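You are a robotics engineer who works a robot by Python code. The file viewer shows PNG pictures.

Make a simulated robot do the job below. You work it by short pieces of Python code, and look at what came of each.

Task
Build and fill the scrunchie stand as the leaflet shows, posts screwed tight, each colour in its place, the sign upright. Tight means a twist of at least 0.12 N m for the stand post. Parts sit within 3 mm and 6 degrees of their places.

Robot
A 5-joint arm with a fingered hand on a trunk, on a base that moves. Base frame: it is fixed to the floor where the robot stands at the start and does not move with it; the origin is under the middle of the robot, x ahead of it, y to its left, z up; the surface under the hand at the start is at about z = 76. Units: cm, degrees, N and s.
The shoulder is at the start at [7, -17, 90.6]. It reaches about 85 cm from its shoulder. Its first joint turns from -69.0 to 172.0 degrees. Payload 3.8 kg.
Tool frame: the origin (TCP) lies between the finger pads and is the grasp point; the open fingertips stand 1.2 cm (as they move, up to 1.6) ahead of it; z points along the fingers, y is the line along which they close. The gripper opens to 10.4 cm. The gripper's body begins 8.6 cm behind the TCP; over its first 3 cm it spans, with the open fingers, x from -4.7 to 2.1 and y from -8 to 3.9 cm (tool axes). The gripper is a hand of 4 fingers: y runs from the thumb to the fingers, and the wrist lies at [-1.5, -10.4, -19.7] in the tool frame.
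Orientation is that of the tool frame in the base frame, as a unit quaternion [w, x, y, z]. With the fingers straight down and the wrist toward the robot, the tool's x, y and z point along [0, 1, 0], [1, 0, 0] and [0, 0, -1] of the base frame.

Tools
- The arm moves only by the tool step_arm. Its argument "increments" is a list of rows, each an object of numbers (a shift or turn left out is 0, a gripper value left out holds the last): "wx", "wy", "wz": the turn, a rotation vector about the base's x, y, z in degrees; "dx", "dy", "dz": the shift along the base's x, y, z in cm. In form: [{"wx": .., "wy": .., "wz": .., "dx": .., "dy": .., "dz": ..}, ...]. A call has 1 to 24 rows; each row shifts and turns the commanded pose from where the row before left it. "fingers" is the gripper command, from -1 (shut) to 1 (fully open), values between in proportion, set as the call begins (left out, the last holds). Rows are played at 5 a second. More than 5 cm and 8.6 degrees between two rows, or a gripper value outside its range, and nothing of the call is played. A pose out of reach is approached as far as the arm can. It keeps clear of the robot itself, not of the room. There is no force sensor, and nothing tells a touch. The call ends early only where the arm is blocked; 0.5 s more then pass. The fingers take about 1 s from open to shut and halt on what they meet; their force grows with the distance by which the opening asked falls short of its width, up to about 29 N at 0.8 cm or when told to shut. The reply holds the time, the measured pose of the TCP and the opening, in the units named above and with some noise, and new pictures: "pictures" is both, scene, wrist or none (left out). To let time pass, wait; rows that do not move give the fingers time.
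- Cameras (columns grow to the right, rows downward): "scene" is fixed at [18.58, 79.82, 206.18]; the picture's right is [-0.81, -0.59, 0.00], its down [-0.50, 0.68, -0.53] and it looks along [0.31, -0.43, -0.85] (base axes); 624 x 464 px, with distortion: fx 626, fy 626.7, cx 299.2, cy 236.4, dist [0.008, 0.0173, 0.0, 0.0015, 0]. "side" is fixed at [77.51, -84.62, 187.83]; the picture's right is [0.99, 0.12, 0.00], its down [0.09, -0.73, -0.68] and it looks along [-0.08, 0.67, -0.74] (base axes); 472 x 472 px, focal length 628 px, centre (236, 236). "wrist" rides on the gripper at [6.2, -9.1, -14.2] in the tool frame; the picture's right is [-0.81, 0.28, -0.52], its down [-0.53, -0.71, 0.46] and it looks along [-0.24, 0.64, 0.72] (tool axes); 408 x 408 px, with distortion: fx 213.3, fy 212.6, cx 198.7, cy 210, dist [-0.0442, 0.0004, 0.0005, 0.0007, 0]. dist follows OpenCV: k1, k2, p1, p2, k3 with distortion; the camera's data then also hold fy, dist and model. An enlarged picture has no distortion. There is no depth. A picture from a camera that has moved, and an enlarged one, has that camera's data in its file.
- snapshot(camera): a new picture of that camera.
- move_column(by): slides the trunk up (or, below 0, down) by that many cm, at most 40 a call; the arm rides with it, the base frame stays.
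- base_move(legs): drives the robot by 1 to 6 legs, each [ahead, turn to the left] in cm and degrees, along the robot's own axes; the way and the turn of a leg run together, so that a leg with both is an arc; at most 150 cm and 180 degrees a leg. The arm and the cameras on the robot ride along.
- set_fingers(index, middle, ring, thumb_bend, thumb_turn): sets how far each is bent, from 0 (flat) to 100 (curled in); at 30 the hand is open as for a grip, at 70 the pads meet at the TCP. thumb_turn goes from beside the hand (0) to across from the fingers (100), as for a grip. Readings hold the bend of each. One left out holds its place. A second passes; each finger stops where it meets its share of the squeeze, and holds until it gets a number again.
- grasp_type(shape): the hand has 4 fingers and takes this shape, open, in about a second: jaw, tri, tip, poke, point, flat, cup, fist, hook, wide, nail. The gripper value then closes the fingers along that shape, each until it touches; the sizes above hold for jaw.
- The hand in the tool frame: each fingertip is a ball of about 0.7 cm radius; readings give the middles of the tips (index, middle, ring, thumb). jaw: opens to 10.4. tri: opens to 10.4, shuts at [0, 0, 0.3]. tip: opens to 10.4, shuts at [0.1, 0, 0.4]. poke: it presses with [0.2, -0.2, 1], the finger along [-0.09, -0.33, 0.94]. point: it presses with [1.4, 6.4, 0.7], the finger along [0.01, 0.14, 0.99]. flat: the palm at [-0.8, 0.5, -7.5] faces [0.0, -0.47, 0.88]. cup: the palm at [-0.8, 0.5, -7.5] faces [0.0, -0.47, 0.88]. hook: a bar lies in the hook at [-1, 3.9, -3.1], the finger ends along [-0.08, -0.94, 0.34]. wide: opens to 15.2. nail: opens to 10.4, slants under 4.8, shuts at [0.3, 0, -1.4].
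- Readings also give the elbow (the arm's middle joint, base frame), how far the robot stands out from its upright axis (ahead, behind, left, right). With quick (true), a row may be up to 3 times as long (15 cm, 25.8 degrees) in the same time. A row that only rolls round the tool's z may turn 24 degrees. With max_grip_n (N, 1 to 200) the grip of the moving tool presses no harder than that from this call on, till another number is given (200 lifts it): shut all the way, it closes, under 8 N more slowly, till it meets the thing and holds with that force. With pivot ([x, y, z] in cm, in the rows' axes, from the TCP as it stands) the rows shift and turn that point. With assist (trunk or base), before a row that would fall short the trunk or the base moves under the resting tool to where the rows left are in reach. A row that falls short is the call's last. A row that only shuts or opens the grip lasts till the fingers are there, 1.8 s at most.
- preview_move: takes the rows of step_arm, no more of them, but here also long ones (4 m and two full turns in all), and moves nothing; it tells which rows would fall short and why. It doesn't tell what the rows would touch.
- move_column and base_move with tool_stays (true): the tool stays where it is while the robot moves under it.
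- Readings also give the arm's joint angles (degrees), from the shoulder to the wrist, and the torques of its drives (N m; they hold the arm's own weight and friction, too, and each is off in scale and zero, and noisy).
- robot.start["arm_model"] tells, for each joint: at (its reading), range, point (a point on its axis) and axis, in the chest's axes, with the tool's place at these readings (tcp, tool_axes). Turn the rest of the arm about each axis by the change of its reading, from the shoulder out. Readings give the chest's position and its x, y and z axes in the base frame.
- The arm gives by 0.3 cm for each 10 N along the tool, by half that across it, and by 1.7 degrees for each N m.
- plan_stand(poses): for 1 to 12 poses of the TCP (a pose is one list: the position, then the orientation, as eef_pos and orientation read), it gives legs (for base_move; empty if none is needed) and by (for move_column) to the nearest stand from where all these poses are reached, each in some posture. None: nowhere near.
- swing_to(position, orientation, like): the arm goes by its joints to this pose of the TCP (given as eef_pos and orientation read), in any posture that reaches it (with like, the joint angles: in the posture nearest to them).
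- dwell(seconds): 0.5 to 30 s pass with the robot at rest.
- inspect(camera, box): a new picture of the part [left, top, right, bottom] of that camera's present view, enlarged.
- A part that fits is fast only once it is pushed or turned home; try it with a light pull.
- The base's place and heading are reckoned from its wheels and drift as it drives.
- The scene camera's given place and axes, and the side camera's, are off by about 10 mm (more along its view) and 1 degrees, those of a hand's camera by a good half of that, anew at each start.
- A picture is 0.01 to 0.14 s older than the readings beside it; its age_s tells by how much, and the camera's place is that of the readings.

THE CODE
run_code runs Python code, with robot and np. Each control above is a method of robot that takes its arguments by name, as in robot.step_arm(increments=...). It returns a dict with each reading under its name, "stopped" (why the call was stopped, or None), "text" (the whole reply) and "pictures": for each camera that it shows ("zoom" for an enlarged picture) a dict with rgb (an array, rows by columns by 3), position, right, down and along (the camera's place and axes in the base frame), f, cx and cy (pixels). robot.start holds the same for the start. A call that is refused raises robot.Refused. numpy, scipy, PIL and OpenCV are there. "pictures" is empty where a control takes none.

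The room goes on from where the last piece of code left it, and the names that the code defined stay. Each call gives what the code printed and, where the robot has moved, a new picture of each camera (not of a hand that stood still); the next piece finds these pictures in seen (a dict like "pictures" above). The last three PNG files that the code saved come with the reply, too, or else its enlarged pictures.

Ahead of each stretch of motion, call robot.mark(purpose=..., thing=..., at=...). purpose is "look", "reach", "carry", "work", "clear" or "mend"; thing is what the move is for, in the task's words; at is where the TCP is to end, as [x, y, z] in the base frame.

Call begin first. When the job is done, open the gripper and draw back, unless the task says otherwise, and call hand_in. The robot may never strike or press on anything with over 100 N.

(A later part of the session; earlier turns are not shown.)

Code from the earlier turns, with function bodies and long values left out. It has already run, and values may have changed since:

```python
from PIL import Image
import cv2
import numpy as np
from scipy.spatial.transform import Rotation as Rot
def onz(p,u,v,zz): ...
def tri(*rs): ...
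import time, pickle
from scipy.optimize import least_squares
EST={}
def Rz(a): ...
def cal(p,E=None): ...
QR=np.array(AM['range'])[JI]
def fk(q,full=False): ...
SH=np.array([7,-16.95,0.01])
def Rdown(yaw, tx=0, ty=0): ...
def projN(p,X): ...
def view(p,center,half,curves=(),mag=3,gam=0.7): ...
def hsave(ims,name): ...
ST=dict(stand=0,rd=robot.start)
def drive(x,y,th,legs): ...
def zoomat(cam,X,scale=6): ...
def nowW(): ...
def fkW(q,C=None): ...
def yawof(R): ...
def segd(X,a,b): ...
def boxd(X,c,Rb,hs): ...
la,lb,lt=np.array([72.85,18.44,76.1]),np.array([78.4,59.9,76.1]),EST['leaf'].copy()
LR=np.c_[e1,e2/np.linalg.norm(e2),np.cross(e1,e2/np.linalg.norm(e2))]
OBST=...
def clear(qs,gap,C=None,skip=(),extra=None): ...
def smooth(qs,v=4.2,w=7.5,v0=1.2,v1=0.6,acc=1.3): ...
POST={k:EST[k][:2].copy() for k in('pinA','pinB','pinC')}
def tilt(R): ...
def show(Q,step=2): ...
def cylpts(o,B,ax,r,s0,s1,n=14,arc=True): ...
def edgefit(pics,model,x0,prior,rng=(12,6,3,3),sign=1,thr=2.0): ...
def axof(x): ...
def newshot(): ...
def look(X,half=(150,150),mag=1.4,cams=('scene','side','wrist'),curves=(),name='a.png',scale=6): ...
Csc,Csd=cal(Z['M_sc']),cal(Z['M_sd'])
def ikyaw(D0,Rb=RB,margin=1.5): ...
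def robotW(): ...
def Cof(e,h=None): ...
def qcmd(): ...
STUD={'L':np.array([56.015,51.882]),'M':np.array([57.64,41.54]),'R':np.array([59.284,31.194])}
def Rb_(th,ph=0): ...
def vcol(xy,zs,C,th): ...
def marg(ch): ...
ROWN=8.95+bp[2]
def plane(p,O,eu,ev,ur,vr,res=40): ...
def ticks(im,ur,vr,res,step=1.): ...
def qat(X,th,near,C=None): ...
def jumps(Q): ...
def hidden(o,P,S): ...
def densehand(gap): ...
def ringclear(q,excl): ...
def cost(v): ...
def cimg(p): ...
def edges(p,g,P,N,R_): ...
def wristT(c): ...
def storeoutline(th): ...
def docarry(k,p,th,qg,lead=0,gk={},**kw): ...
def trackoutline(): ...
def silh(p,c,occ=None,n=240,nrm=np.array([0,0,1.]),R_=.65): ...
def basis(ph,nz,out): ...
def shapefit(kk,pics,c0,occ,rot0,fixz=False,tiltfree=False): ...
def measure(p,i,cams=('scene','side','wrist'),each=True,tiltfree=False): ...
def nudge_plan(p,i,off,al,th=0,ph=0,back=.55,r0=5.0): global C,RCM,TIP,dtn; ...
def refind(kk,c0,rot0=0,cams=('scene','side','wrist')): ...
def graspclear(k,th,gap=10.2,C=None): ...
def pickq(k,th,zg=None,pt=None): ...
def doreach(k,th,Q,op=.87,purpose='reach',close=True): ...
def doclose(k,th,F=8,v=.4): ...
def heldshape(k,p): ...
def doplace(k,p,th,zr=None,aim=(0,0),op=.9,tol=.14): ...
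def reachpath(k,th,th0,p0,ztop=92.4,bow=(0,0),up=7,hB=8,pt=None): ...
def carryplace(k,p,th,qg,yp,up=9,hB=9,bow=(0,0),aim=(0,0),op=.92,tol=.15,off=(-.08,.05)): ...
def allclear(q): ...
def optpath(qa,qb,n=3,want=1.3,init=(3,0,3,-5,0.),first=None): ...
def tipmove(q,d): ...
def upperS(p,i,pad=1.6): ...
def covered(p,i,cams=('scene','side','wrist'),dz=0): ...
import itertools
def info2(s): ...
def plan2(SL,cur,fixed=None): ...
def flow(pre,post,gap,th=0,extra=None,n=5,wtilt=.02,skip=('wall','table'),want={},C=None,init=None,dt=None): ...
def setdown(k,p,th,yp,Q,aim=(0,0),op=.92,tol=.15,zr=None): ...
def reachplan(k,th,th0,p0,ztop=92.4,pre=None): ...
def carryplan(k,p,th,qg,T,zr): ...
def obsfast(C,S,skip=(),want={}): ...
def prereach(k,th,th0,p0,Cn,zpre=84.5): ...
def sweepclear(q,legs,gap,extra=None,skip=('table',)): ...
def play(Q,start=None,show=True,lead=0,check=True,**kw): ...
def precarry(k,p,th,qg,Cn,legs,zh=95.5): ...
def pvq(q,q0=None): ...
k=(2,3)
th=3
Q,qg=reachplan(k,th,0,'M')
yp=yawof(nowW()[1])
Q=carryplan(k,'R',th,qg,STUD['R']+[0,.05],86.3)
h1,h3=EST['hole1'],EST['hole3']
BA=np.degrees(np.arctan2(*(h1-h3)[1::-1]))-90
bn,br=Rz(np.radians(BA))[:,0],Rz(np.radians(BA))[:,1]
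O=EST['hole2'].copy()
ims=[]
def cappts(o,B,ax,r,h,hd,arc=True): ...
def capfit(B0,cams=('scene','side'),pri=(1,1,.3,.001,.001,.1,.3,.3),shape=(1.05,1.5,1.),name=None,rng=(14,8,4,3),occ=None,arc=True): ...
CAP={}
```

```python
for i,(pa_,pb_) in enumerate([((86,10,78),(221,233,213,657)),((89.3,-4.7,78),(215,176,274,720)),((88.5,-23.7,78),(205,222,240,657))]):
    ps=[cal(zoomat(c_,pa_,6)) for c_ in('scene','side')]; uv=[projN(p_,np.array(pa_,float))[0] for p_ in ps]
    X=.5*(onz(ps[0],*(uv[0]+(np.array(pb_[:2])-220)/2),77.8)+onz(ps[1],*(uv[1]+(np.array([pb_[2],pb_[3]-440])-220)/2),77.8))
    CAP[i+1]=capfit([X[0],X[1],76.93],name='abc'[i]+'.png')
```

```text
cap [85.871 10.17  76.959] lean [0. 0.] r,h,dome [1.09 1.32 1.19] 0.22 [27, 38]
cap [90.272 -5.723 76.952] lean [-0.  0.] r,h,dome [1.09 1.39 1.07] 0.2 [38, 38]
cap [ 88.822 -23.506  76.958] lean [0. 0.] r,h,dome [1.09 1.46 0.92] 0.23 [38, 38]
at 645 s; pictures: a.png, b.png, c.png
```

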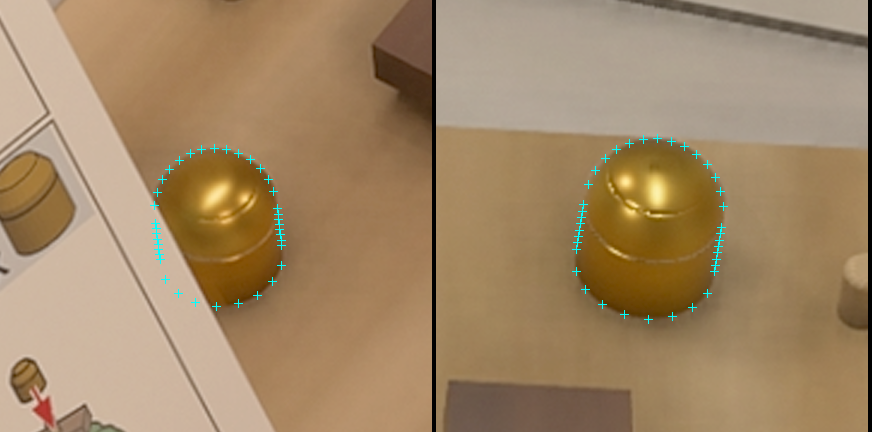

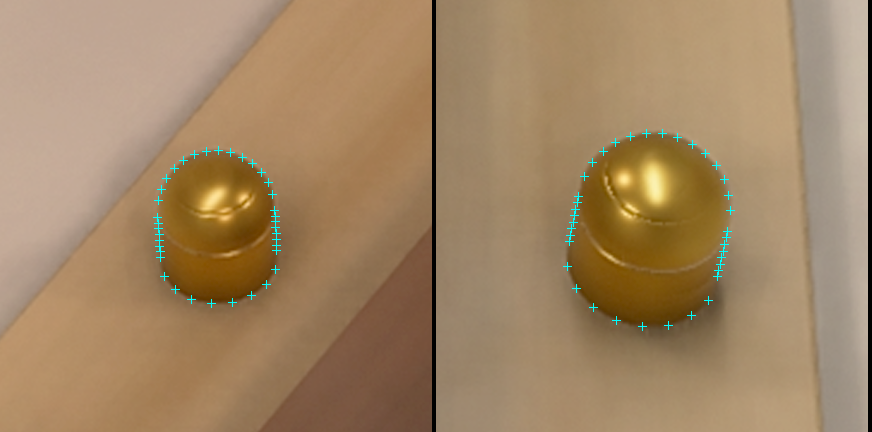

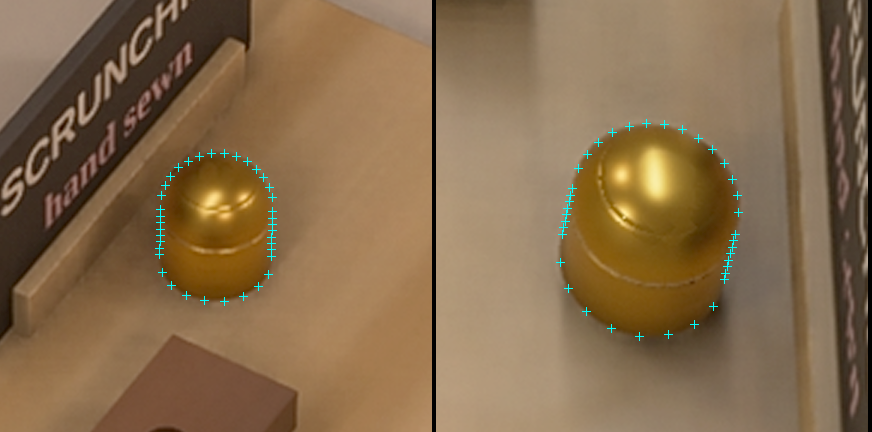

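```python
sL,sR=EST['signL'],EST['signR']; SGC=.5*(sL+sR); SA_=np.degrees(np.arctan2(*(sL-sR)[1::-1]))-90; print(SGC,SA_)
OBST['sign']=lambda X:np.minimum(boxd(X,np.r_[SGC[:2],79.4],Rz(np.radians(SA_)),[.17,5,2.52]),boxd(X,np.r_[SGC[:2],77.55],Rz(np.radians(SA_)),[.55,4.2,.65]))
CAPS_LEFT={1,2,3}
OBST['caps']=lambda X:np.min([np.full(len(X),99.)]+[segd(X,[*CAP[i][:2],77.3],[*CAP[i][:2],78.35])-1.12 for i in CAPS_LEFT if i!=ST.get('cap')],0)
OBST['pegs']=lambda X:np.min([segd(X,[*POST[n],77],[*POST[n],77.7])-.36 for n in('pinA','pinB','pinC')]+[boxd(X,EST['hole2']*[1,1,0]+br*s+[0,0,77.43],Rz(np.radians(BA)),[2.,.5,.5]) for s in(8,-8)],0)
OBST['board']=lambda X:boxd(X,np.array([72.,-9.5,76.5]),Rz(np.radians(3.6)),[22,22.5,.42])
DH4=densehand(4.0)
def capinfo(s,ths=(-8,-4,0,4,8,12)):
    C=Cof(s[:3],s[3]); pk={}; pl={}
    for th in ths:
        for i in(1,2,3):
            ST['cap']=i
            for ch in vcol(CAP[i][:2],[78.2,82.],C,th):
                if ch[0][1][2]<18: continue
                X=np.r_[CAP[i][:2],78.2]+DH4[:,:3]@(Rz(np.radians(ch[0][0]))@Rb_(th)).T; d=min((OBST[n](X)-DH4[:,3]).min() for n in('sign','pegs','caps')); d2=min([9]+[v[0] for v in clear([c_[1] for c_ in ch],4.,C,skip=('sign','pegs','caps','board','bar','table')).values()])
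                if d>.25 and d2>1.2: pk[i,th]=(round(ch[0][0]),round(d,1),round(min(d2,9),1),round(marg(ch)),int(ch[0][1][2]))
        for p in 'LMR':
            for ch in vcol(STUD[p],[90.8,94.],C,th):
                q=ch[0][1]
                if q[1]>-min(18,12+(q[0]-30)*.3)+1.5 and q[2]>18 and min([9]+[v[0] for v in clear([c_[1] for c_ in ch],4.,C,skip=('L','M','R','stacks')).values()])>1.2: pl[p,th]=(round(ch[0][0]),round(marg(ch)),int(q[2]))
    ST['cap']=None; return pk,pl
t0=time.time(); CI={}
for s in itertools.product((3,7,11,14.5),(-8,-4,0,4,8),(35,42,49,56,63),(108,113,118.6)):
    pk,pl=CI[s]=capinfo(s)
    sc=[[ [th for th in(-8,-4,0,4,8,12) if (i,th) in pk and (p,th) in pl] for p in 'LMR'] for i in(1,2,3)]
    ok=[(max(min(abs(t_) for t_ in sc[i][j]) for i,j in enumerate(pm_)),pm_) for pm_ in itertools.permutations(range(3)) if all(sc[i][j] for i,j in enumerate(pm_))]
    if ok: print(s,min(ok),[[th for th in(-8,-4,0,4,8,12) if (i,th) in pk] for i in(1,2,3)],[len([1 for kk in pl if kk[0]==p]) for p in 'LMR'])
print(time.time()-t0)
```

```text
[ 91.438 -23.629  81.914] 3.62294900920827
62.83008623123169
at 645 s; pictures: none, as the robot has not moved
```

```python
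for s,(pk,pl) in CI.items():
    a=[[th for th in(-8,-4,0,4,8,12) if (i,th) in pk] for i in(1,2,3)]; b=''.join(p for p in 'LMR' if any(kk[0]==p for kk in pl))
    if sum(map(bool,a))+len(b)>=5 or (a[2] and b): print(s,a,b)
print(sum(any(kk[0]==1 for kk in v[0]) for v in CI.values()),sum(any(kk[0]==3 for kk in v[0]) for v in CI.values()))
for i in(1,3):
  ST['cap']=i
  for th in(0,8):
    row=[]
    for y in range(-130,31,10):
        R=Rz(np.radians(y))@Rb_(th); X=np.r_[CAP[i][:2],78.2]+DH4[:,:3]@R.T; row.append((y,round(float(min((OBST[n](X)-DH4[:,3]).min() for n in('sign','pegs','caps','leaflet','leafsup'))),1)))
    print(i,th,row)
ST['cap']=None
```

```text
(3, -4, 56, 108) [[], [-8, -4, 0, 4, 8, 12], [12]] LM
(7, -8, 49, 108) [[], [-8, -4, 0, 4, 8, 12], [12]] LM
(7, -8, 49, 113) [[], [-8, -4, 0, 4, 8, 12], [12]] LMR
(7, -8, 56, 108) [[], [-8, -4, 0, 4, 8, 12], [4, 8, 12]] LM
(7, -8, 56, 113) [[], [-8, -4, 0, 4, 8, 12], [4, 8, 12]] LM
(7, -8, 56, 118.6) [[], [-8, -4, 0, 4, 8, 12], [8, 12]] LMR
(7, -8, 63, 108) [[], [-8, -4, 0, 4, 8, 12], [8]] LM
(7, -4, 49, 108) [[], [-8, -4, 0, 4, 8, 12], [8, 12]] LM
(7, -4, 49, 113) [[], [-8, -4, 0, 4, 8, 12], [8, 12]] LM
(7, -4, 49, 118.6) [[], [-8, -4, 0, 4, 8, 12], [12]] LMR
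(7, -4, 56, 108) [[], [-8, -4, 0, 4, 8, 12], [0, 4, 8, 12]] LM
(7, -4, 56, 113) [[], [-8, -4, 0, 4, 8, 12], [4, 8, 12]] LM
(7, 0, 49, 108) [[], [-8, -4, 0, 4, 8, 12], [4, 8, 12]] L
(7, 0, 49, 113) [[], [-8, -4, 0, 4, 8, 12], [8, 12]] LM
(7, 0, 49, 118.6) [[], [-8, -4, 0, 4, 8, 12], [12]] LMR
(7, 0, 56, 108) [[], [-8, -4, 0, 4, 8, 12], [4, 8, 12]] L
(7, 4, 42, 108) [[], [-8, -4, 0, 4, 8, 12], [12]] L
(7, 4, 49, 108) [[], [-8, -4, 0, 4, 8, 12], [8, 12]] L
(7, 4, 49, 113) [[], [-8, -4, 0, 4, 8, 12], [8, 12]] LM
(7, 8, 42, 108) [[], [-8, -4, 0, 4, 8, 12], [12]] L
(7, 8, 49, 108) [[], [-8, -4, 0, 4, 8, 12], [8, 12]] L
(11, -8, 49, 113) [[], [-8, -4, 0, 4, 8, 12], [0, 4, 8, 12]] LMR
(11, -8, 49, 118.6) [[], [-8, -4, 0, 4, 8, 12], [4, 8, 12]] LMR
(11, -8, 56, 108) [[], [-8, -4, 0, 4, 8, 12], [-4]] LM
(11, -8, 56, 113) [[], [-8, -4, 0, 4, 8, 12], [-4, 0]] LM
(11, -4, 42, 118.6) [[], [-8, -4, 0, 4, 8, 12], [12]] R
(11, -4, 49, 108) [[], [-8, -4, 0, 4, 8, 12], [0, 4]] LM
(11, -4, 49, 113) [[], [-8, -4, 0, 4, 8, 12], [0, 4, 8]] LM
(11, -4, 49, 118.6) [[], [-8, -4, 0, 4, 8, 12], [0, 4, 8]] LMR
(11, -4, 56, 113) [[], [-8, -4, 0, 4, 8, 12], [-4]] LM
(11, 0, 42, 118.6) [[], [-8, -4, 0, 4, 8, 12], [8, 12]] R
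(11, 0, 49, 108) [[], [-8, -4, 0, 4, 8, 12], [-4, 0, 4]] L
(11, 0, 49, 113) [[], [-8, -4, 0, 4, 8, 12], [0, 4]] LM
(11, 0, 49, 118.6) [[], [-8, -4, 0, 4, 8, 12], [0, 4, 8, 12]] LMR
(11, 0, 56, 108) [[], [-8, -4], [-4]] L
(11, 4, 49, 108) [[], [-8, -4, 0, 4, 8, 12], [-4, 0, 4]] L
(11, 4, 49, 113) [[], [-8, -4, 0, 4, 8, 12], [0, 4]] L
(11, 8, 42, 118.6) [[], [-8, -4, 0, 4, 8, 12], [4, 8, 12]] M
(14.5, -8, 49, 118.6) [[], [-8, -4, 0, 4, 8, 12], [-4]] R
(14.5, -4, 49, 118.6) [[], [-8, -4, 0, 4, 8, 12], [-8]] R
(14.5, 0, 49, 118.6) [[], [-8, -4, 0, 4, 8, 12], [-8]] M
0 71
1 0 [(-130, -0.8), (-120, -2.3), (-110, -3.9), (-100, -5.5), (-90, -5.2), (-80, -4.7), (-70, -3.7), (-60, -2.5), (-50, -1.6), (-40, -1.9), (-30, -0.4), (-20, -0.5), (-10, -0.1), (0, -0.3), (10, -0.5), (20, -0.3), (30, 0.1)]
1 8 [(-130, -2.6), (-120, -4.3), (-110, -5.6), (-100, -5.1), (-90, -4.1), (-80, -3.1), (-70, -1.9), (-60, -1.7), (-50, -1.9), (-40, -0.5), (-30, -0.4), (-20, -0.4), (-10, -0.1), (0, -0.3), (10, -0.5), (20, -0.3), (30, 0.2)]
3 0 [(-130, -1.3), (-120, -0.8), (-110, -0.2), (-100, 0.3), (-90, 0.7), (-80, 0.1), (-70, -0.6), (-60, -1.1), (-50, -1.0), (-40, -1.0), (-30, -1.1), (-20, -1.0), (-10, -1.0), (0, -1.0), (10, -1.0), (20, -1.0), (30, -1.0)]
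3 8 [(-130, -1.0), (-120, -0.4), (-110, 0.1), (-100, 0.5), (-90, 0.6), (-80, 0.2), (-70, -0.3), (-60, -0.7), (-50, -1.2), (-40, -0.9), (-30, -1.2), (-20, -1.0), (-10, -1.2), (0, -1.2), (10, -1.2), (20, -1.0), (30, -1.0)]
at 645 s; pictures: none, as the robot has not moved
```

```python
e0=robotW(); XB=np.r_[EST['hole2'][:2],78.8]
def yawq(X,yaw,C,q0,ph=0,th0=0):
    """pose at X with the given yaw; the lean about the closing axis is left free"""
    c,Rc=C
    def f(v): P,R=fk(v[:5]); return np.r_[(c+Rc@P-X)*5,np.degrees(Rot.from_matrix(Rc@R@Rdown(yaw,ph,v[5]).T).as_rotvec())]
    s=least_squares(f,np.r_[np.clip(q0,QR[:,0]+2.1,QR[:,1]-2.1),th0],bounds=(np.r_[QR[:,0]+2,-60],np.r_[QR[:,1]-2,60])); return s.x[:5],s.x[5],np.abs(s.fun).max()
for h in(118.6,114):
  for a in(14,15.5,17):
    for t in(-30,-34,-38,-42):
        e=drive(*e0,[[a,t]]); q,th_,res=yawq(XB,BA,Cof(e,h),[50,-8,35,-55,0]); print(h,a,t,np.round(e,1),q.round(),round(th_,1),round(res,2))
```

```text
118.6 14 -30 [11.9  9.9 -0.8] [ 49.   0.  47. -59.  -6.] -3.5 0.0
118.6 14 -34 [12.   9.4 -4.8] [ 52.  -4.  40. -55.  -7.] -1.5 0.0
118.6 14 -38 [12.   8.9 -8.8] [ 57.  -8.  29. -50.  -7.] 0.2 0.0
118.6 14 -42 [ 12.    8.5 -12.8] [ 66. -12.  11. -39.  -7.] 0.9 0.92
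118.6 15.5 -30 [13.3 10.3 -0.8] [ 45.   0.  55. -63.  -6.] -3.9 0.0
118.6 15.5 -34 [13.4  9.7 -4.8] [ 48.  -4.  49. -60.  -7.] -1.6 0.0
118.6 15.5 -38 [13.5  9.2 -8.8] [ 51.  -8.  41. -56.  -8.] 0.3 0.0
118.6 15.5 -42 [ 13.5   8.7 -12.8] [ 56. -12.  31. -51.  -8.] 1.8 0.0
118.6 17 -30 [14.8 10.6 -0.8] [ 42.   1.  61. -65.  -6.] -4.3 0.0
118.6 17 -34 [14.9 10.  -4.8] [ 44.  -4.  56. -63.  -7.] -1.8 0.0
118.6 17 -38 [14.9  9.5 -8.8] [ 47.  -8.  50. -61.  -8.] 0.4 0.0
118.6 17 -42 [ 14.9   8.9 -12.8] [ 50. -12.  42. -57.  -9.] 2.2 0.0
114 14 -30 [11.9  9.9 -0.8] [ 50.   0.  55. -67.  -6.] -3.5 0.0
114 14 -34 [12.   9.4 -4.8] [ 53.  -4.  49. -64.  -6.] -1.3 0.0
114 14 -38 [12.   8.9 -8.8] [ 56.  -8.  41. -61.  -7.] 0.6 0.0
114 14 -42 [ 12.    8.5 -12.8] [ 61. -13.  30. -55.  -7.] 1.9 0.0
114 15.5 -30 [13.3 10.3 -0.8] [ 46.   0.  61. -71.  -6.] -3.9 0.0
114 15.5 -34 [13.4  9.7 -4.8] [ 49.  -4.  56. -68.  -7.] -1.5 0.0
114 15.5 -38 [13.5  9.2 -8.8] [ 52.  -8.  50. -65.  -7.] 0.7 0.0
114 15.5 -42 [ 13.5   8.7 -12.8] [ 55. -12.  42. -61.  -8.] 2.4 0.0
114 17 -30 [14.8 10.6 -0.8] [ 44.   1.  67. -73.  -6.] -4.3 0.0
114 17 -34 [14.9 10.  -4.8] [ 46.  -4.  62. -71.  -7.] -1.7 0.0
114 17 -38 [14.9  9.5 -8.8] [ 48.  -8.  57. -69.  -8.] 0.7 0.0
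114 17 -42 [ 14.9   8.9 -12.8] [ 51. -12.  51. -66.  -9.] 2.7 0.0
at 645 s; pictures: none, as the robot has not moved
```

```python
import inspect as _ins
a=robot.snapshot(camera='scene')['pictures']['scene']['rgb']; b=robot.snapshot(camera='side')['pictures']['side']['rgb']
hsave([cv2.resize(a,None,fx=1.6,fy=1.6,interpolation=cv2.INTER_CUBIC),cv2.resize(b,None,fx=1.6,fy=1.6,interpolation=cv2.INTER_CUBIC)],'a.png')
print(ST['rd']['text'])
print(QR)
```

```text
t: 645.3
eef_pos: [59.74, 29.34, 86.46]
orientation: [-0.023, 0.461, 0.887, 0.01]
finger_gap: 9.78
shape: tri
bend: [33.0, 32.0, 95.0, 33.0, 97.0]
fingertips: [[0.81, 5.51, 0.37], [-0.95, 5.7, 0.32], [-2.55, -0.66, -5.58], [0.08, -5.83, 0.2]]
joint angles: [35.7, -6.5, 0.0, 88.0, 0.0, -87.2, -3.7]
joint torques: [15.05, -1.62, 0.22, 4.9, -0.13, 0.49, 0.01]
elbow: [30.69, 9.14, 92.76]
joints allow a turn about the tool's z of: [0.0, 0.0]
trunk travel left (down, up): [-63.8, 30.2]
robot x, y, heading: [-1.1, 6.67, 28.4]
stands out: [72.1, 27.2, 30.9, 30.9]
chest position: [-1.14, 6.82, 118.49]
chest axes: [[0.8803, 0.4743, -0.0001], [-0.4743, 0.8803, 0.0001], [0.0001, -0.0001, 1.0]]
[[ -66.  170.]
 [ -23.  147.]
 [   2.  144.]
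 [-115.  115.]
 [-172.  172.]]
at 645 s; pictures: a.png
```

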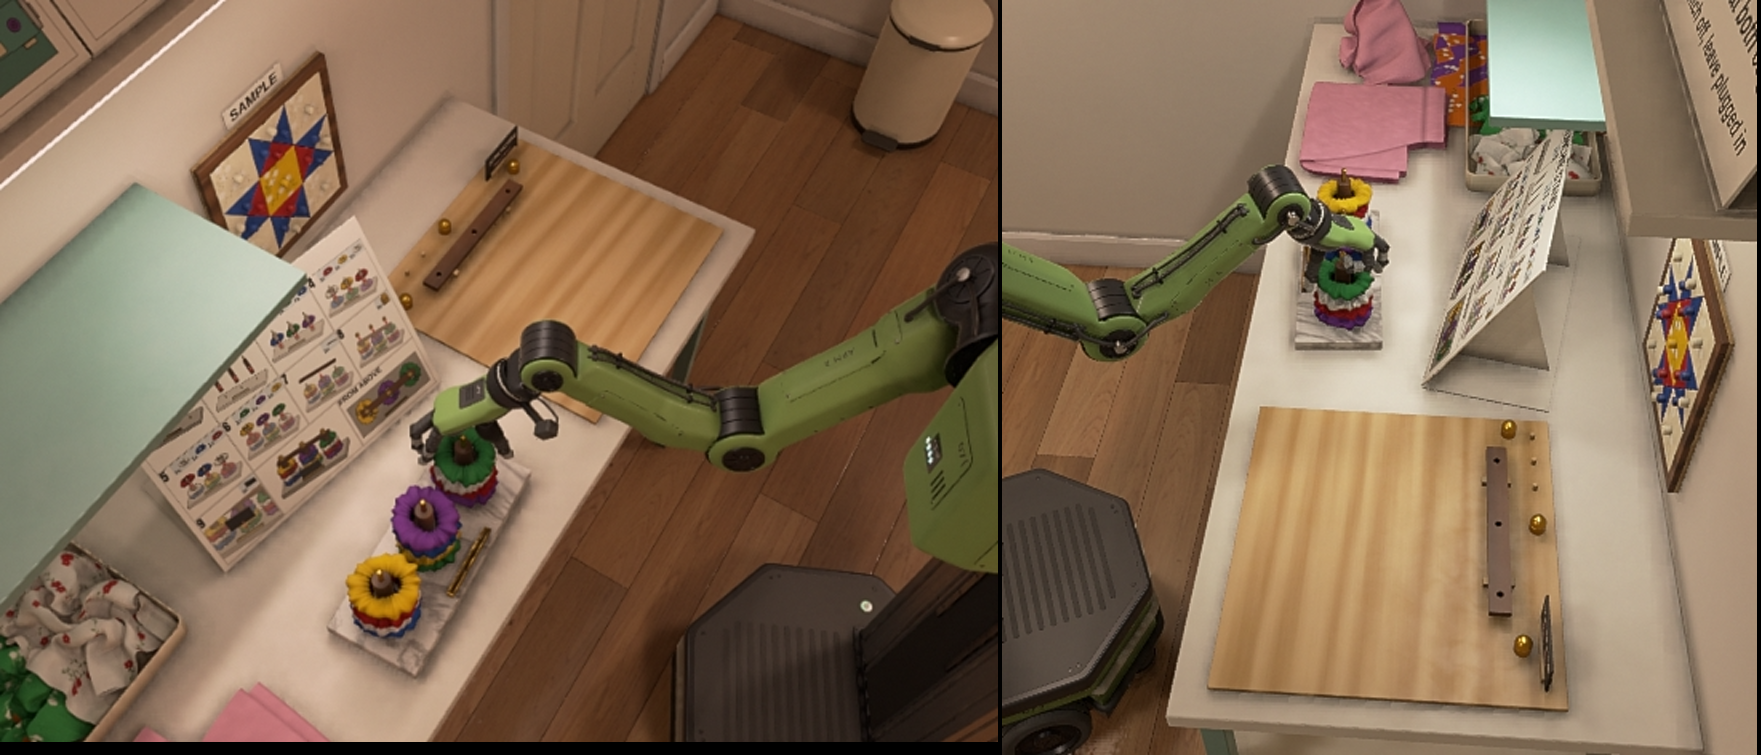

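```python
print(robotW(), qcmd().round(1), nowW()[0].round(2), XB, BA, bn, br)
e0=robotW()
for legs in ([[15.5,-37.5]],[[15,-37.5]],[[14,-37]],[[15.5,-36]],[[15.5,-39]],[[13,-38]]):
    e1=drive(*e0,legs); C=Cof(e1)
    q,lean,res=yawq(np.array(XB),BA,C,np.array([51,-8,41,-56,-8.]))
    q2,lean2,res2=yawq(np.array(XB)+[0,0,4],BA,C,q)
    print(legs,np.round(e1,2),q.round(1),round(lean,2),round(res,2),'|',q2.round(1),round(lean2,2),round(res2,2))
```

```text
(np.float64(-1.5148807058164135), np.float64(6.511974469918524), np.float64(29.17564293863173)) [ 35.8  -6.3  87.6 -86.8  -3.5] [59.01 29.95 86.46] [85.077 -7.052 78.8  ] 3.73450798269603 [0.998 0.065 0.   ] [-0.065  0.998  0.   ]
[[15.5, -37.5]] [13.46  9.27 -8.32] [ 51.   -7.6  42.3 -56.8  -7.7] 0.11 0.0 | [ 51.3  -7.8  49.7 -64.5  -7.4] 0.38 0.0
[[15, -37.5]] [12.98  9.18 -8.32] [ 52.6  -7.6  39.  -55.2  -7.5] 0.09 0.0 | [ 52.6  -7.8  47.  -63.2  -7.3] 0.37 0.0
[[14, -37]] [12.    9.06 -7.82] [ 55.9  -7.2  32.5 -51.8  -7. ] -0.19 0.0 | [ 55.1  -7.4  42.1 -60.6  -6.8] 0.1 0.0
[[15.5, -36]] [13.44  9.47 -6.82] [ 49.6  -6.   45.2 -58.2  -7.5] -0.6 0.0 | [ 50.2  -6.2  52.1 -65.7  -7.2] -0.39 0.0
[[15.5, -39]] [13.47  9.07 -9.82] [ 52.4  -9.1  39.1 -55.2  -7.9] 0.76 0.0 | [ 52.5  -9.4  47.1 -63.3  -7.6] 1.1 0.0
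[[13, -38]] [11.05  8.77 -8.82] [ 66.1  -8.3  10.7 -40.   -6.2] -0.37 0.23 | [ 59.9  -8.5  32.  -55.5  -6.5] 0.36 0.0
at 645 s; pictures: none, as the robot has not moved
```

```python
import time
XPL=np.r_[STUD['M'],89.62]
def barsolve(seed,fixstand=None,flip=0):
    rng=np.random.default_rng(seed)
    v0=np.r_[rng.uniform(-10,14),rng.uniform(-10,40),rng.uniform(-60,90),rng.uniform(95,135),rng.uniform(95,135),rng.uniform(-15,15),rng.uniform(-15,15),
             rng.uniform([0,-10,20,-100,-100],[100,80,120,20,100]),rng.uniform([0,-10,20,-100,-100],[100,80,120,20,100])]
    lo=np.r_[-40,-40,-180,75,75,-22,-22,[QR[0,0]+5,-12,20,-110,-167]*2]; hi=np.r_[14.5,70,180,146,146,22,22,[165,140,138,110,167]*2]
    def f(v):
        out=[]
        for X,yaw,h,q in((XB,BA,v[3],v[7:12]),(XPL,ROWN,v[4],v[12:17])):
            P,R=fkW(q,Cof(v[:3],h)); out+=[(P-X)*1,np.degrees(Rot.from_matrix(R@Rdown(yaw+flip,v[6],v[5]).T).as_rotvec())*.5]
        return np.r_[np.concatenate(out),v[5:7]*.003,(v[3]-v[4])*.001]
    s=least_squares(f,np.clip(v0,lo+.1,hi-.1),bounds=(lo,hi),max_nfev=60); return np.abs(s.fun[:12]).max(),s.x
t0=time.time(); res=[]
for s in range(120):
    if time.time()-t0>50: break
    res.append(barsolve(s))
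res.sort(key=lambda r:r[0]); print(len(res))
for e,v in res[:14]: print(round(e,2),v.round(0).astype(int).tolist())
```

```text
41
0.0 [3, 25, 51, 84, 122, -2, -1, 108, 76, 20, -81, -34, 11, 27, 125, -109, 44]
0.0 [-2, 9, 70, 115, 123, 1, -8, -59, 81, 32, 17, 137, 11, 39, 108, -97, 63]
0.0 [8, 31, 45, 84, 127, -1, 4, 109, 74, 20, -87, -37, -1, 22, 130, -104, 42]
0.0 [3, 24, 50, 82, 119, 1, -3, 112, 74, 20, -82, -32, 13, 26, 127, -110, 43]
0.0 [1, 0, 82, 125, 124, 5, -10, -42, 64, 27, 10, 123, 8, 44, 104, -94, 76]
0.0 [7, -6, 51, 75, 78, 20, 21, 112, 50, 20, -108, 7, 111, -3, 23, -110, 56]
0.0 [-2, 8, 72, 120, 109, 2, -18, -32, 68, 23, 13, 110, 21, 47, 119, -110, 59]
0.0 [3, -15, 98, 82, 146, 11, 4, 104, 100, 43, -98, -6, 33, 36, 20, -39, 78]
0.0 [-2, 13, 62, 85, 116, -1, -3, 105, 78, 20, -75, -25, 26, 32, 109, -109, 46]
0.0 [11, -28, 109, 135, 124, 11, -7, -37, 50, 25, -2, 135, 27, 48, 63, -82, 85]
0.0 [4, 24, 54, 115, 115, 4, -13, -43, 79, 35, 21, 116, 9, 35, 137, -110, 53]
0.0 [8, -4, 42, 76, 81, 14, 21, 108, 41, 20, -108, 5, 110, -12, 20, -110, 53]
0.0 [-1, -12, 84, 89, 140, 8, 8, 101, 87, 20, -83, -6, 44, 29, 25, -51, 62]
0.0 [7, -12, 103, 130, 146, 7, -1, -51, 52, 23, 14, 140, 6, 39, 57, -59, 94]
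at 645 s; pictures: none, as the robot has not moved
```

```python
def poseq(X,R,C,q0):
    c,Rc=C
    def f(q): P,Rq=fk(q); return np.r_[(c+Rc@P-X)*5,np.degrees(Rot.from_matrix(Rc@Rq@R.T).as_rotvec())]
    s=least_squares(f,np.clip(q0,QR[:,0]+2.1,QR[:,1]-2.1),bounds=(QR[:,0]+2,QR[:,1]-2)); return s.x,np.abs(s.fun).max()
def headfor(x,y,h,X,R,q0,t0):
    def f(v): P,Rq=fkW(v[:5],Cof((x,y,v[5]),h)); return np.r_[(P-X)*5,np.degrees(Rot.from_matrix(Rq@R.T).as_rotvec())]
    s=least_squares(f,np.r_[q0,t0],bounds=(np.r_[QR[:,0]+3,-180],np.r_[QR[:,1]-3,180]),max_nfev=40); return s.x[:5],s.x[5],np.abs(s.fun).max()
t0=time.time()
for h in (118.6,128,138):
  for x in (-6,2,10):
    for y in (-10,0,10,20,30):
        q,t,e=headfor(x,y,h,XPL,Rdown(ROWN),np.array([15,35,90,-85,55.]),60)
        if e<.05:
            cl=clear([q],2.8,Cof((x,y,t),h),skip=('L','M','R','stacks','bar'))
            print(h,x,y,'heading',round(t),q.round(0).astype(int).tolist(),cl)
print(time.time()-t0)
```

```text
118.6 -6 -10 heading 85 [43, 41, 64, -90, 53] {}
118.6 -6 0 heading 73 [36, 34, 82, -97, 49] {}
118.6 -6 10 heading 61 [32, 29, 94, -101, 43] {}
118.6 -6 20 heading 49 [29, 23, 102, -102, 35] {}
118.6 -6 30 heading 36 [29, 16, 105, -101, 24] {}
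118.6 2 -10 heading 87 [34, 39, 82, -102, 60] {}
118.6 2 0 heading 76 [27, 35, 99, -109, 57] {}
118.6 2 30 heading 40 [19, 19, 125, -111, 31] {}
128 -6 -10 heading 86 [36, 39, 54, -76, 59] {}
128 -6 0 heading 75 [28, 34, 75, -84, 55] {}
128 -6 10 heading 64 [22, 30, 88, -87, 50] {}
128 -6 20 heading 52 [19, 25, 96, -88, 41] {}
128 -6 30 heading 38 [19, 18, 99, -86, 29] {}
128 2 -10 heading 88 [26, 38, 75, -89, 67] {}
128 2 0 heading 79 [17, 35, 92, -95, 64] {}
128 2 10 heading 69 [11, 32, 105, -97, 60] {}
128 2 20 heading 57 [6, 29, 114, -96, 52] {}
128 2 30 heading 43 [5, 22, 118, -93, 39] {}
128 10 -10 heading 93 [18, 38, 89, -100, 75] {}
128 10 0 heading 84 [8, 36, 107, -105, 74] {}
128 10 10 heading 76 [-1, 35, 120, -106, 72] {}
128 10 20 heading 66 [-8, 34, 130, -104, 68] {}
128 10 30 heading 53 [-12, 31, 135, -99, 58] {}
138 -6 -10 heading 92 [33, 41, 34, -56, 64] {}
138 -6 0 heading 80 [22, 35, 61, -68, 63] {}
138 -6 10 heading 69 [14, 32, 76, -71, 58] {}
138 -6 20 heading 57 [11, 28, 85, -71, 50] {}
138 -6 30 heading 42 [11, 21, 88, -68, 36] {}
138 2 -10 heading 93 [20, 38, 61, -73, 74] {}
138 2 0 heading 84 [9, 36, 81, -79, 73] {}
138 2 10 heading 75 [0, 35, 94, -80, 71] {}
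138 2 20 heading 65 [-6, 34, 103, -78, 66] {}
138 2 30 heading 51 [-8, 29, 107, -74, 54] {}
138 10 -10 heading 97 [10, 37, 77, -84, 83] {}
138 10 0 heading 90 [-2, 37, 95, -89, 85] {}
138 10 10 heading 83 [-14, 38, 108, -88, 87] {}
138 10 20 heading 77 [-27, 42, 118, -84, 91] {}
2.1846024990081787
at 645 s; pictures: none, as the robot has not moved
```

```python
print(SH, ST['h0'],ST['col'],SGC)
def allsol(X,C,th=0,ph=0,mg=4):
    c,Rc=C; t=np.degrees(np.arctan2(Rc[1,0],Rc[0,0])); D=Rc.T@(np.array(X,float)-c)-SH
    return [((y+t+180)%360-180,q) for y,q in ikyaw(D,Rb_(th,ph),mg)]
for e,h in (((10,-10,93),128),((10,0,84),128),((2,0,76),118.6),((2,-10,87),118.6)):
    print('STAND',e,h)
    for n,X in [('cap1',[*CAP[1][:2],78.2]),('cap2',[*CAP[2][:2],78.2]),('cap3',[*CAP[3][:2],78.2]),('bar',XB),('L',[*STUD['L'],91]),('M',[*STUD['M'],91]),('R',[*STUD['R'],91])]:
        for hh in (h,h-10,h-20):
            print('  ',n,hh,[(round(y),q.round(0).astype(int).tolist()) for y,q in allsol(X,Cof(e,hh))])
```

```text
[  7.   -16.95   0.01] 90.6 28.0 [ 91.438 -23.629  81.914]
STAND (10, -10, 93) 128
   cap1 128 []
   cap1 118 [(76, [-52, 77, 31, 49, 91])]
   cap1 108 [(95, [-53, 83, 15, 76, 82])]
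   cap2 128 []
   cap2 118 []
   cap2 108 []
   cap3 128 []
   cap3 118 []
   cap3 108 [(33, [131, 120, 26, -79, -71])]
   bar 128 [(52, [-45, 58, 18, 44, 90])]
   bar 118 []
   bar 108 []
   L 128 [(32, [32, 32, 73, -82, 49])]
   L 118 [(29, [39, 35, 80, -98, 47]), (90, [-55, 131, 75, 13, 133])]
   L 108 [(32, [51, 36, 82, -108, 38]), (110, [-45, 131, 65, 39, 117])]
   M 128 [(5, [19, 38, 90, -104, 77]), (84, [-56, 115, 91, -6, 122])]
   M 118 [(138, [-48, 117, 69, 49, 81])]
   M 108 [(162, [-47, 124, 54, 79, 69])]
   R 128 [(155, [-59, 108, 70, 54, 55])]
   R 118 []
   R 108 []
STAND (10, 0, 84) 128
   cap1 128 []
   cap1 118 [(79, [-52, 78, 34, 53, 83])]
   cap1 108 []
   cap2 128 []
   cap2 118 [(43, [-51, 68, 14, 50, 101])]
   cap2 108 []
   cap3 128 []
   cap3 118 []
   cap3 108 [(18, [127, 117, 18, -69, -63])]
   bar 128 [(43, [-46, 59, 21, 42, 91])]
   bar 118 []
   bar 108 []
   L 128 [(33, [22, 28, 94, -90, 47])]
   L 118 [(28, [31, 30, 100, -107, 45]), (96, [-47, 130, 92, 8, 121])]
   L 108 [(122, [-39, 132, 80, 40, 104])]
   M 128 [(8, [10, 36, 108, -107, 73]), (99, [-51, 110, 99, 1, 98])]
   M 118 [(169, [-53, 126, 72, 66, 53]), (-168, [-61, 134, 63, 79, 35])]
   M 108 []
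   R 128 []
   R 118 []
   R 108 []
STAND (2, 0, 76) 118.6
   cap1 118.6 []
   cap1 108.6 [(-60, [47, 62, 25, -86, 84]), (52, [-57, 95, 33, 42, 115])]
   cap1 98.6 [(-58, [51, 67, 38, -100, 76]), (64, [-55, 99, 16, 67, 109])]
   cap2 118.6 []
   cap2 108.6 []
   cap2 98.6 []
   cap3 118.6 []
   cap3 108.6 []
   cap3 98.6 []
   bar 118.6 [(22, [-60, 79, 35, 25, 125])]
   bar 108.6 []
   bar 98.6 [(-84, [52, 78, 19, -97, 86])]
   L 118.6 [(32, [40, 25, 84, -94, 33])]
   L 108.6 [(33, [51, 26, 85, -106, 27]), (85, [-46, 142, 77, 22, 135])]
   L 98.6 []
   M 118.6 [(8, [29, 35, 100, -110, 55]), (99, [-46, 123, 86, 20, 105])]
   M 108.6 [(125, [-41, 127, 72, 53, 90])]
   M 98.6 [(132, [-35, 132, 62, 71, 91])]
   R 118.6 []
   R 108.6 []
   R 98.6 []
STAND (2, -10, 87) 118.6
   cap1 118.6 []
   cap1 108.6 [(48, [-60, 92, 28, 40, 125])]
   cap1 98.6 [(-47, [53, 71, 28, -91, 71])]
   cap2 118.6 []
   cap2 108.6 []
   cap2 98.6 []
   cap3 118.6 []
   cap3 108.6 []
   cap3 98.6 []
   bar 118.6 [(33, [-57, 74, 27, 33, 120])]
   bar 108.6 []
   bar 98.6 []
   L 118.6 [(32, [49, 32, 62, -84, 36])]
   L 108.6 [(34, [59, 33, 65, -94, 28]), (84, [-55, 138, 56, 32, 140])]
   L 98.6 [(42, [72, 33, 61, -100, 16]), (91, [-50, 140, 44, 50, 137])]
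   M 118.6 [(7, [35, 40, 82, -105, 61]), (95, [-50, 120, 73, 23, 114])]
   M 108.6 [(118, [-45, 124, 59, 53, 100])]
   M 98.6 [(124, [-41, 128, 46, 71, 101])]
   R 118.6 [(143, [-53, 113, 57, 66, 67])]
   R 108.6 [(171, [-57, 123, 38, 97, 50])]
   R 98.6 []
at 645 s; pictures: none, as the robot has not moved
```

```python
e1=drive(*robotW(),[[15.5,-37.3]]); print(np.round(e1,1))
def arcfor(e,a,h,X,R,q0,t0):
    def f(v): P,Rq=fkW(v[:5],Cof(drive(*e,[[a,v[5]]]),h)); return np.r_[(P-X)*5,np.degrees(Rot.from_matrix(Rq@R.T).as_rotvec())]
    s=least_squares(f,np.r_[q0,t0],bounds=(np.r_[QR[:,0]+3,-180],np.r_[QR[:,1]-3,180]),max_nfev=60); return s.x[:5],s.x[5],np.abs(s.fun).max()
for h in (118.6,124,128,132):
    for a in (0,-4,-8,-12,-16,-22):
        q,t,e=arcfor(e1,a,h,XPL,Rdown(ROWN),np.array([10,35,100,-95,65.]),85); e2=drive(*e1,[[a,t]])
        print(h,a,round(t,1),np.round(e2,1),q.round(0).astype(int).tolist(),round(e,2))
for s in [(11,-1,49,118.6),(9.3,0,49,118.6),(9,-2,45,118.6),(7,-3,45,118.6),(7,-3,40,118.6),(9,-2,55,118.6),(9,-2,49,114)]:
    print(s,capinfo(s,ths=(-4,0,4,8)))
```

```text
[13.5  9.3 -8.1]
118.6 0 80.6 [13.5  9.3 72.4] [5, 33, 135, -112, 67] 9.74
118.6 -4 79.7 [10.3  7.4 71.5] [12, 31, 126, -112, 62] 7.18
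118.6 -8 80.0 [ 7.2  5.4 71.9] [18, 31, 117, -112, 59] 4.21
118.6 -12 81.8 [ 4.2  3.3 73.7] [23, 33, 108, -112, 57] 0.87
118.6 -16 82.6 [ 1.2  1.3 74.5] [28, 34, 99, -108, 55] 0.0
118.6 -22 83.9 [-3.2 -1.9 75.8] [34, 35, 85, -100, 53] 0.0
124 0 85.2 [13.5  9.3 77.1] [-1, 35, 129, -112, 74] 3.53
124 -4 84.6 [10.4  7.2 76.5] [6, 34, 121, -112, 69] 1.16
124 -8 84.3 [ 7.4  5.2 76.2] [12, 34, 113, -110, 66] 0.0
124 -12 83.9 [ 4.4  3.2 75.7] [17, 34, 105, -105, 62] 0.0
124 -16 83.9 [ 1.3  1.2 75.8] [21, 34, 96, -101, 60] 0.0
124 -22 85.0 [-3.1 -2.  76.8] [29, 35, 82, -93, 56] 0.0
128 0 88.6 [13.5  9.3 80.4] [-5, 36, 125, -110, 79] 0.0
128 -4 87.1 [10.5  7.2 78.9] [1, 35, 117, -107, 74] 0.0
128 -8 86.0 [ 7.5  5.1 77.9] [7, 35, 110, -103, 70] 0.0
128 -12 85.5 [ 4.5  3.1 77.3] [12, 34, 102, -99, 66] 0.0
128 -16 85.4 [ 1.5  1.  77.2] [17, 34, 93, -95, 63] 0.0
128 -22 86.3 [-2.9 -2.2 78.2] [25, 35, 79, -87, 59] 0.0
132 0 91.2 [13.5  9.3 83.1] [-11, 38, 120, -103, 85] 0.0
132 -4 89.5 [10.6  7.1 81.4] [-4, 36, 113, -100, 79] 0.0
132 -8 88.3 [ 7.6  5.  80.1] [2, 35, 106, -97, 74] 0.0
132 -12 87.6 [ 4.6  3.  79.4] [8, 35, 98, -93, 70] 0.0
132 -16 87.4 [ 1.7  0.9 79.2] [13, 35, 89, -89, 67] 0.0
132 -22 88.2 [-2.6 -2.4 80.1] [22, 35, 74, -82, 63] 0.0
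Traceback (most recent call last):
  File "code224", line 10, in <module>
    print(s,capinfo(s,ths=(-4,0,4,8)))
            ~~~~~~~^^^^^^^^^^^^^^^^^^
  File "code212", line 15, in capinfo
    X=np.r_[CAP[i][:2],78.2]+DH4[:,:3]@(Rz(np.radians(ch[0][0]))@Rb_(th)).T; d=min((OBST[n](X)-DH4[:,3]).min() for n in('sign','pegs','caps')); d2=min([9]+[v[0] for v in clear([c_[1] for c_ in ch],4.,C,skip=('sign','pegs','caps','board','bar','table')).values()])
                                                                                                                                                                          ~~~~~^^^^^^^^^^^^^^^^^^^^^^^^^^^^^^^^^^^^^^^^^^^^^^^^^^^^^^^^^^^^^^^^^^^^^^^^^^^^^
  File "code25", line 55, in clear
    d=fn(X)-r; j=d.argmin()
      ~~^^^
  File "code25", line 37, in <lambda>
    OBST={'leaflet':lambda X:boxd(X,la+(lb-la)/2+e2/2,LR,[21,np.linalg.norm(e2)/2,.3]),
                                                 ~~^~
TypeError: unsupported operand type(s) for /: 'tuple' and 'int'
at 645 s; pictures: none, as the robot has not moved
```

```python
_e1=(lb-la)/np.linalg.norm(lb-la); _e2=lt-la; _e2=_e2-_e1*(_e2@_e1)
OBST['leaflet']=(lambda c,R_,hs:lambda X:boxd(X,c,R_,hs))(la+(lb-la)/2+_e2/2,LR.copy(),[21,np.linalg.norm(_e2)/2,.3])
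print(la,lb,lt,LR.round(2))
for s in [(11,-1,49,118.6),(9.3,0,49,118.6),(9,-2,45,118.6),(7,-3,45,118.6),(7,-3,40,118.6),(9,-2,55,118.6),(9,-2,49,114)]:
    print(s,capinfo(s,ths=(-4,0,4,8)))
```

```text
[72.85 18.44 76.1 ] [78.4 59.9 76.1] [ 87.8    16.296 102.347] [[ 0.13  0.49  0.86]
 [ 0.99 -0.07 -0.12]
 [ 0.    0.87 -0.5 ]]
(11, -1, 49, 118.6) ({(2, -4): (-40, np.float64(3.6), 9, 26, 54), (2, 0): (-47, np.float64(3.5), 9, 25, 55), (3, 0): (-86, np.float64(0.5), 9, 22, 24), (2, 4): (-53, np.float64(3.2), 9, 24, 56), (3, 4): (-94, np.float64(0.8), 5.9, 23, 24), (2, 8): (-58, np.float64(3.0), 9, 23, 58), (3, 8): (-100, np.float64(0.5), 9, 22, 26)}, {('L', -4): (78, 8, 69), ('M', -4): (69, 14, 96), ('L', 0): (72, 9, 69), ('M', 0): (63, 14, 96), ('L', 4): (66, 9, 70), ('M', 4): (57, 14, 96), ('L', 8): (60, 9, 71), ('M', 8): (51, 14, 97), ('R', 8): (36, 4, 117)})
(9.3, 0, 49, 118.6) ({(2, -4): (-37, np.float64(3.7), 9, 31, 48), (2, 0): (-45, np.float64(3.5), 9, 30, 49), (2, 4): (-51, np.float64(3.3), 9, 29, 50), (3, 4): (-84, np.float64(0.4), 9, 20, 22), (2, 8): (-56, np.float64(3.1), 9, 28, 52), (3, 8): (-91, np.float64(0.7), 9, 22, 23)}, {('L', -4): (75, 10, 70), ('M', -4): (65, 14, 96), ('R', -4): (50, 4, 114), ('L', 0): (69, 11, 70), ('M', 0): (59, 14, 96), ('L', 4): (63, 11, 71), ('M', 4): (53, 14, 96), ('R', 4): (37, 4, 115), ('L', 8): (57, 11, 72), ('M', 8): (47, 14, 97), ('R', 8): (31, 4, 116)})
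(9, -2, 45, 118.6) ({(2, -4): (-24, np.float64(4.2), 9, 37, 50), (2, 0): (-30, np.float64(4.0), 9, 36, 51), (2, 4): (-36, np.float64(3.8), 9, 35, 52), (2, 8): (-42, np.float64(3.7), 9, 35, 54)}, {('M', -4): (70, 11, 87), ('R', -4): (57, 8, 107), ('M', 0): (64, 11, 87), ('R', 0): (51, 8, 107), ('L', 4): (66, 6, 57), ('M', 4): (58, 12, 87), ('R', 4): (44, 8, 108), ('L', 8): (60, 7, 59), ('M', 8): (52, 12, 88), ('R', 8): (38, 8, 109)})
(7, -3, 45, 118.6) ({(2, -4): (-18, np.float64(4.5), 9, 39, 40), (2, 0): (-24, np.float64(4.2), 9, 40, 41), (2, 4): (-31, np.float64(4.0), 9, 42, 43), (2, 8): (-36, np.float64(3.8), 9, 41, 46)}, {('L', -4): (75, 7, 48), ('M', -4): (68, 12, 81), ('R', -4): (55, 11, 102), ('L', 0): (69, 7, 48), ('M', 0): (62, 13, 81), ('R', 0): (49, 11, 102), ('L', 4): (63, 8, 49), ('M', 4): (56, 13, 82), ('R', 4): (43, 11, 103), ('L', 8): (57, 8, 51), ('M', 8): (50, 13, 83), ('R', 8): (37, 11, 104)})
(7, -3, 40, 118.6) ({(2, -4): (-10, np.float64(4.9), 9, 36, 38), (2, 0): (-16, np.float64(4.6), 9, 37, 39), (2, 4): (-23, np.float64(4.4), 9, 39, 41), (2, 8): (-28, np.float64(4.2), 9, 42, 43)}, {('R', -4): (60, 13, 98), ('R', 0): (54, 13, 98), ('M', 4): (60, 8, 76), ('R', 4): (48, 13, 98), ('M', 8): (54, 8, 77), ('R', 8): (42, 13, 99)})
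(9, -2, 55, 118.6) ({(2, -4): (-47, np.float64(3.4), 9, 28, 41), (2, 0): (-55, np.float64(3.1), 9, 27, 41), (2, 4): (-62, np.float64(2.9), 9, 25, 43), (2, 8): (-67, np.float64(2.7), 9, 24, 44)}, {('L', -4): (71, 16, 71), ('M', -4): (61, 14, 96), ('L', 0): (66, 16, 71), ('M', 0): (55, 14, 96), ('L', 4): (60, 17, 71), ('M', 4): (49, 14, 97), ('L', 8): (54, 17, 73), ('M', 8): (43, 14, 98)})
(9, -2, 49, 114) ({(2, -4): (-36, np.float64(3.7), 9, 26, 54), (2, 0): (-43, np.float64(3.6), 9, 25, 54), (2, 4): (-49, np.float64(3.4), 9, 24, 56), (3, 4): (-88, np.float64(0.6), 9, 21, 31), (2, 8): (-55, np.float64(3.2), 9, 23, 57), (3, 8): (-94, np.float64(0.8), 9, 19, 32)}, {('L', -4): (75, 10, 65), ('M', -4): (67, 11, 92), ('L', 0): (69, 10, 65), ('M', 0): (61, 10, 92), ('L', 4): (64, 10, 65), ('M', 4): (55, 11, 93), ('L', 8): (58, 11, 67), ('M', 8): (49, 11, 94)})
at 645 s; pictures: none, as the robot has not moved
```

```python
q0=qcmd(); P0,R0_=fkW(q0); print(P0,tilt(R0_),yawof(R0_))
qs=[q0]
for z in (88,90,92.4,94.5): qs.append(qat([P0[0],P0[1],z],3,qs[-1]))
qs.append(qat([P0[0]-.3,P0[1]-.6,96.],2,qs[-1]))
print([(np.round(q,1).tolist(),round(yawof(fkW(q)[1]),1)) for q in qs])
Q=smooth(qs,v=3.,v0=.8); show(Q,1); print(jumps(Q))
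LEG1=[[15.3,-37.3]]
print(sweepclear(qs[-1],LEG1,9.8))
E1=drive(*robotW(),LEG1); print(E1, fkW(qs[-1],Cof(E1))[0])
print(pvq(qs[-1]))
```

```text
[59.249 30.045 86.534] 2.99703786253239 35.67284183630304
[([35.8, -6.3, 87.6, -86.8, -3.5], np.float64(35.7)), ([37.1, -6.4, 88.6, -89.0, -3.4], np.float64(35.8)), ([38.9, -6.4, 89.8, -92.0, -3.3], np.float64(35.9)), ([41.2, -6.5, 90.9, -95.5, -3.1], np.float64(36.0)), ([43.4, -6.5, 91.6, -98.4, -2.9], np.float64(36.0)), ([44.4, -6.4, 93.5, -101.3, -4.2], np.float64(37.0))]
6 [[59.2, 30.0, 87.7, 3.0], [59.2, 30.0, 89.7, 3.0], [59.2, 30.0, 92.1, 3.0], [59.3, 30.1, 94.0, 3.0], [59.1, 29.8, 95.3, 2.6], [58.9, 29.4, 96.0, 2.0]]
(array([2.3, 0.1, 1.3, 3.5, 0.8]), np.float64(13.7))
{'R': (6.0, 0, np.float64(0.0), 0)}
(np.float64(13.263440311937474), np.float64(9.257816231196138), np.float64(-8.124357061368269)) [75.259 -9.14  96.   ]
every row is in reach
at 645 s; pictures: scene, wrist, side
```

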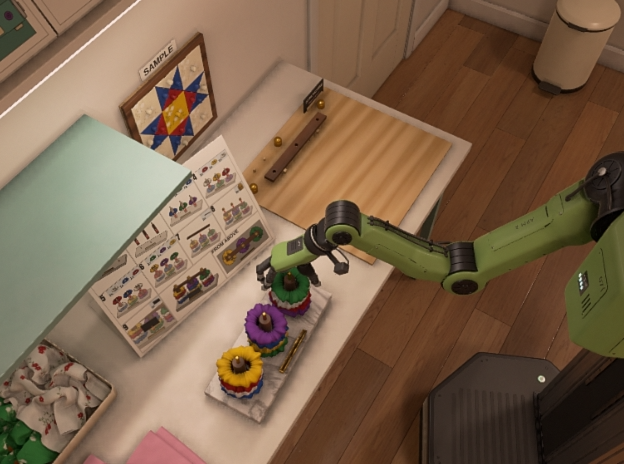

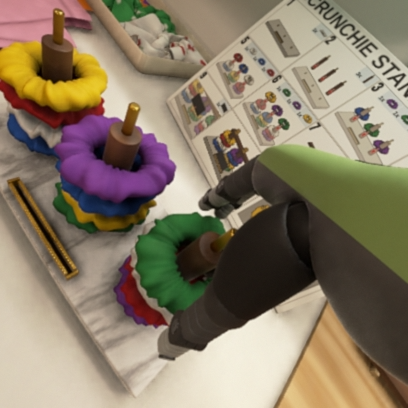

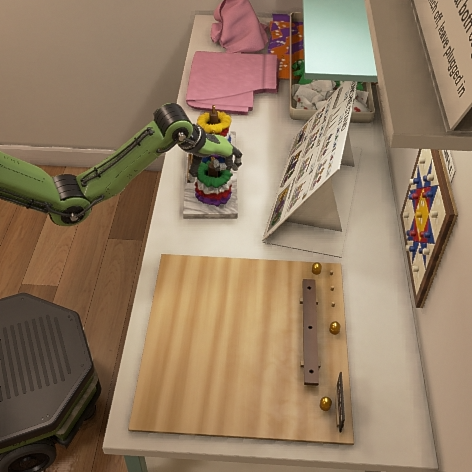

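```python
robot.mark(purpose='clear',thing='green scrunchie',at=[59.6,28.8,96])
r=play(Q,start=ST['cmd'])
newshot()
look(np.r_[STUD['M'],86],half=(260,220),mag=1.2,cams=('scene','side'),scale=4)
```

```text
t 647.0 gap 9.79 q [  44.3   -6.6   93.9 -101.6   -4.2] tq [16.1  -1.76  4.16  0.62  0.07] err [-0.19 -0.01 -0.05] [0.19 0.09 0.09] world [58.76 29.43 95.95] yaw 37.1
at 647 s; pictures: scene, wrist, side, a.png
```

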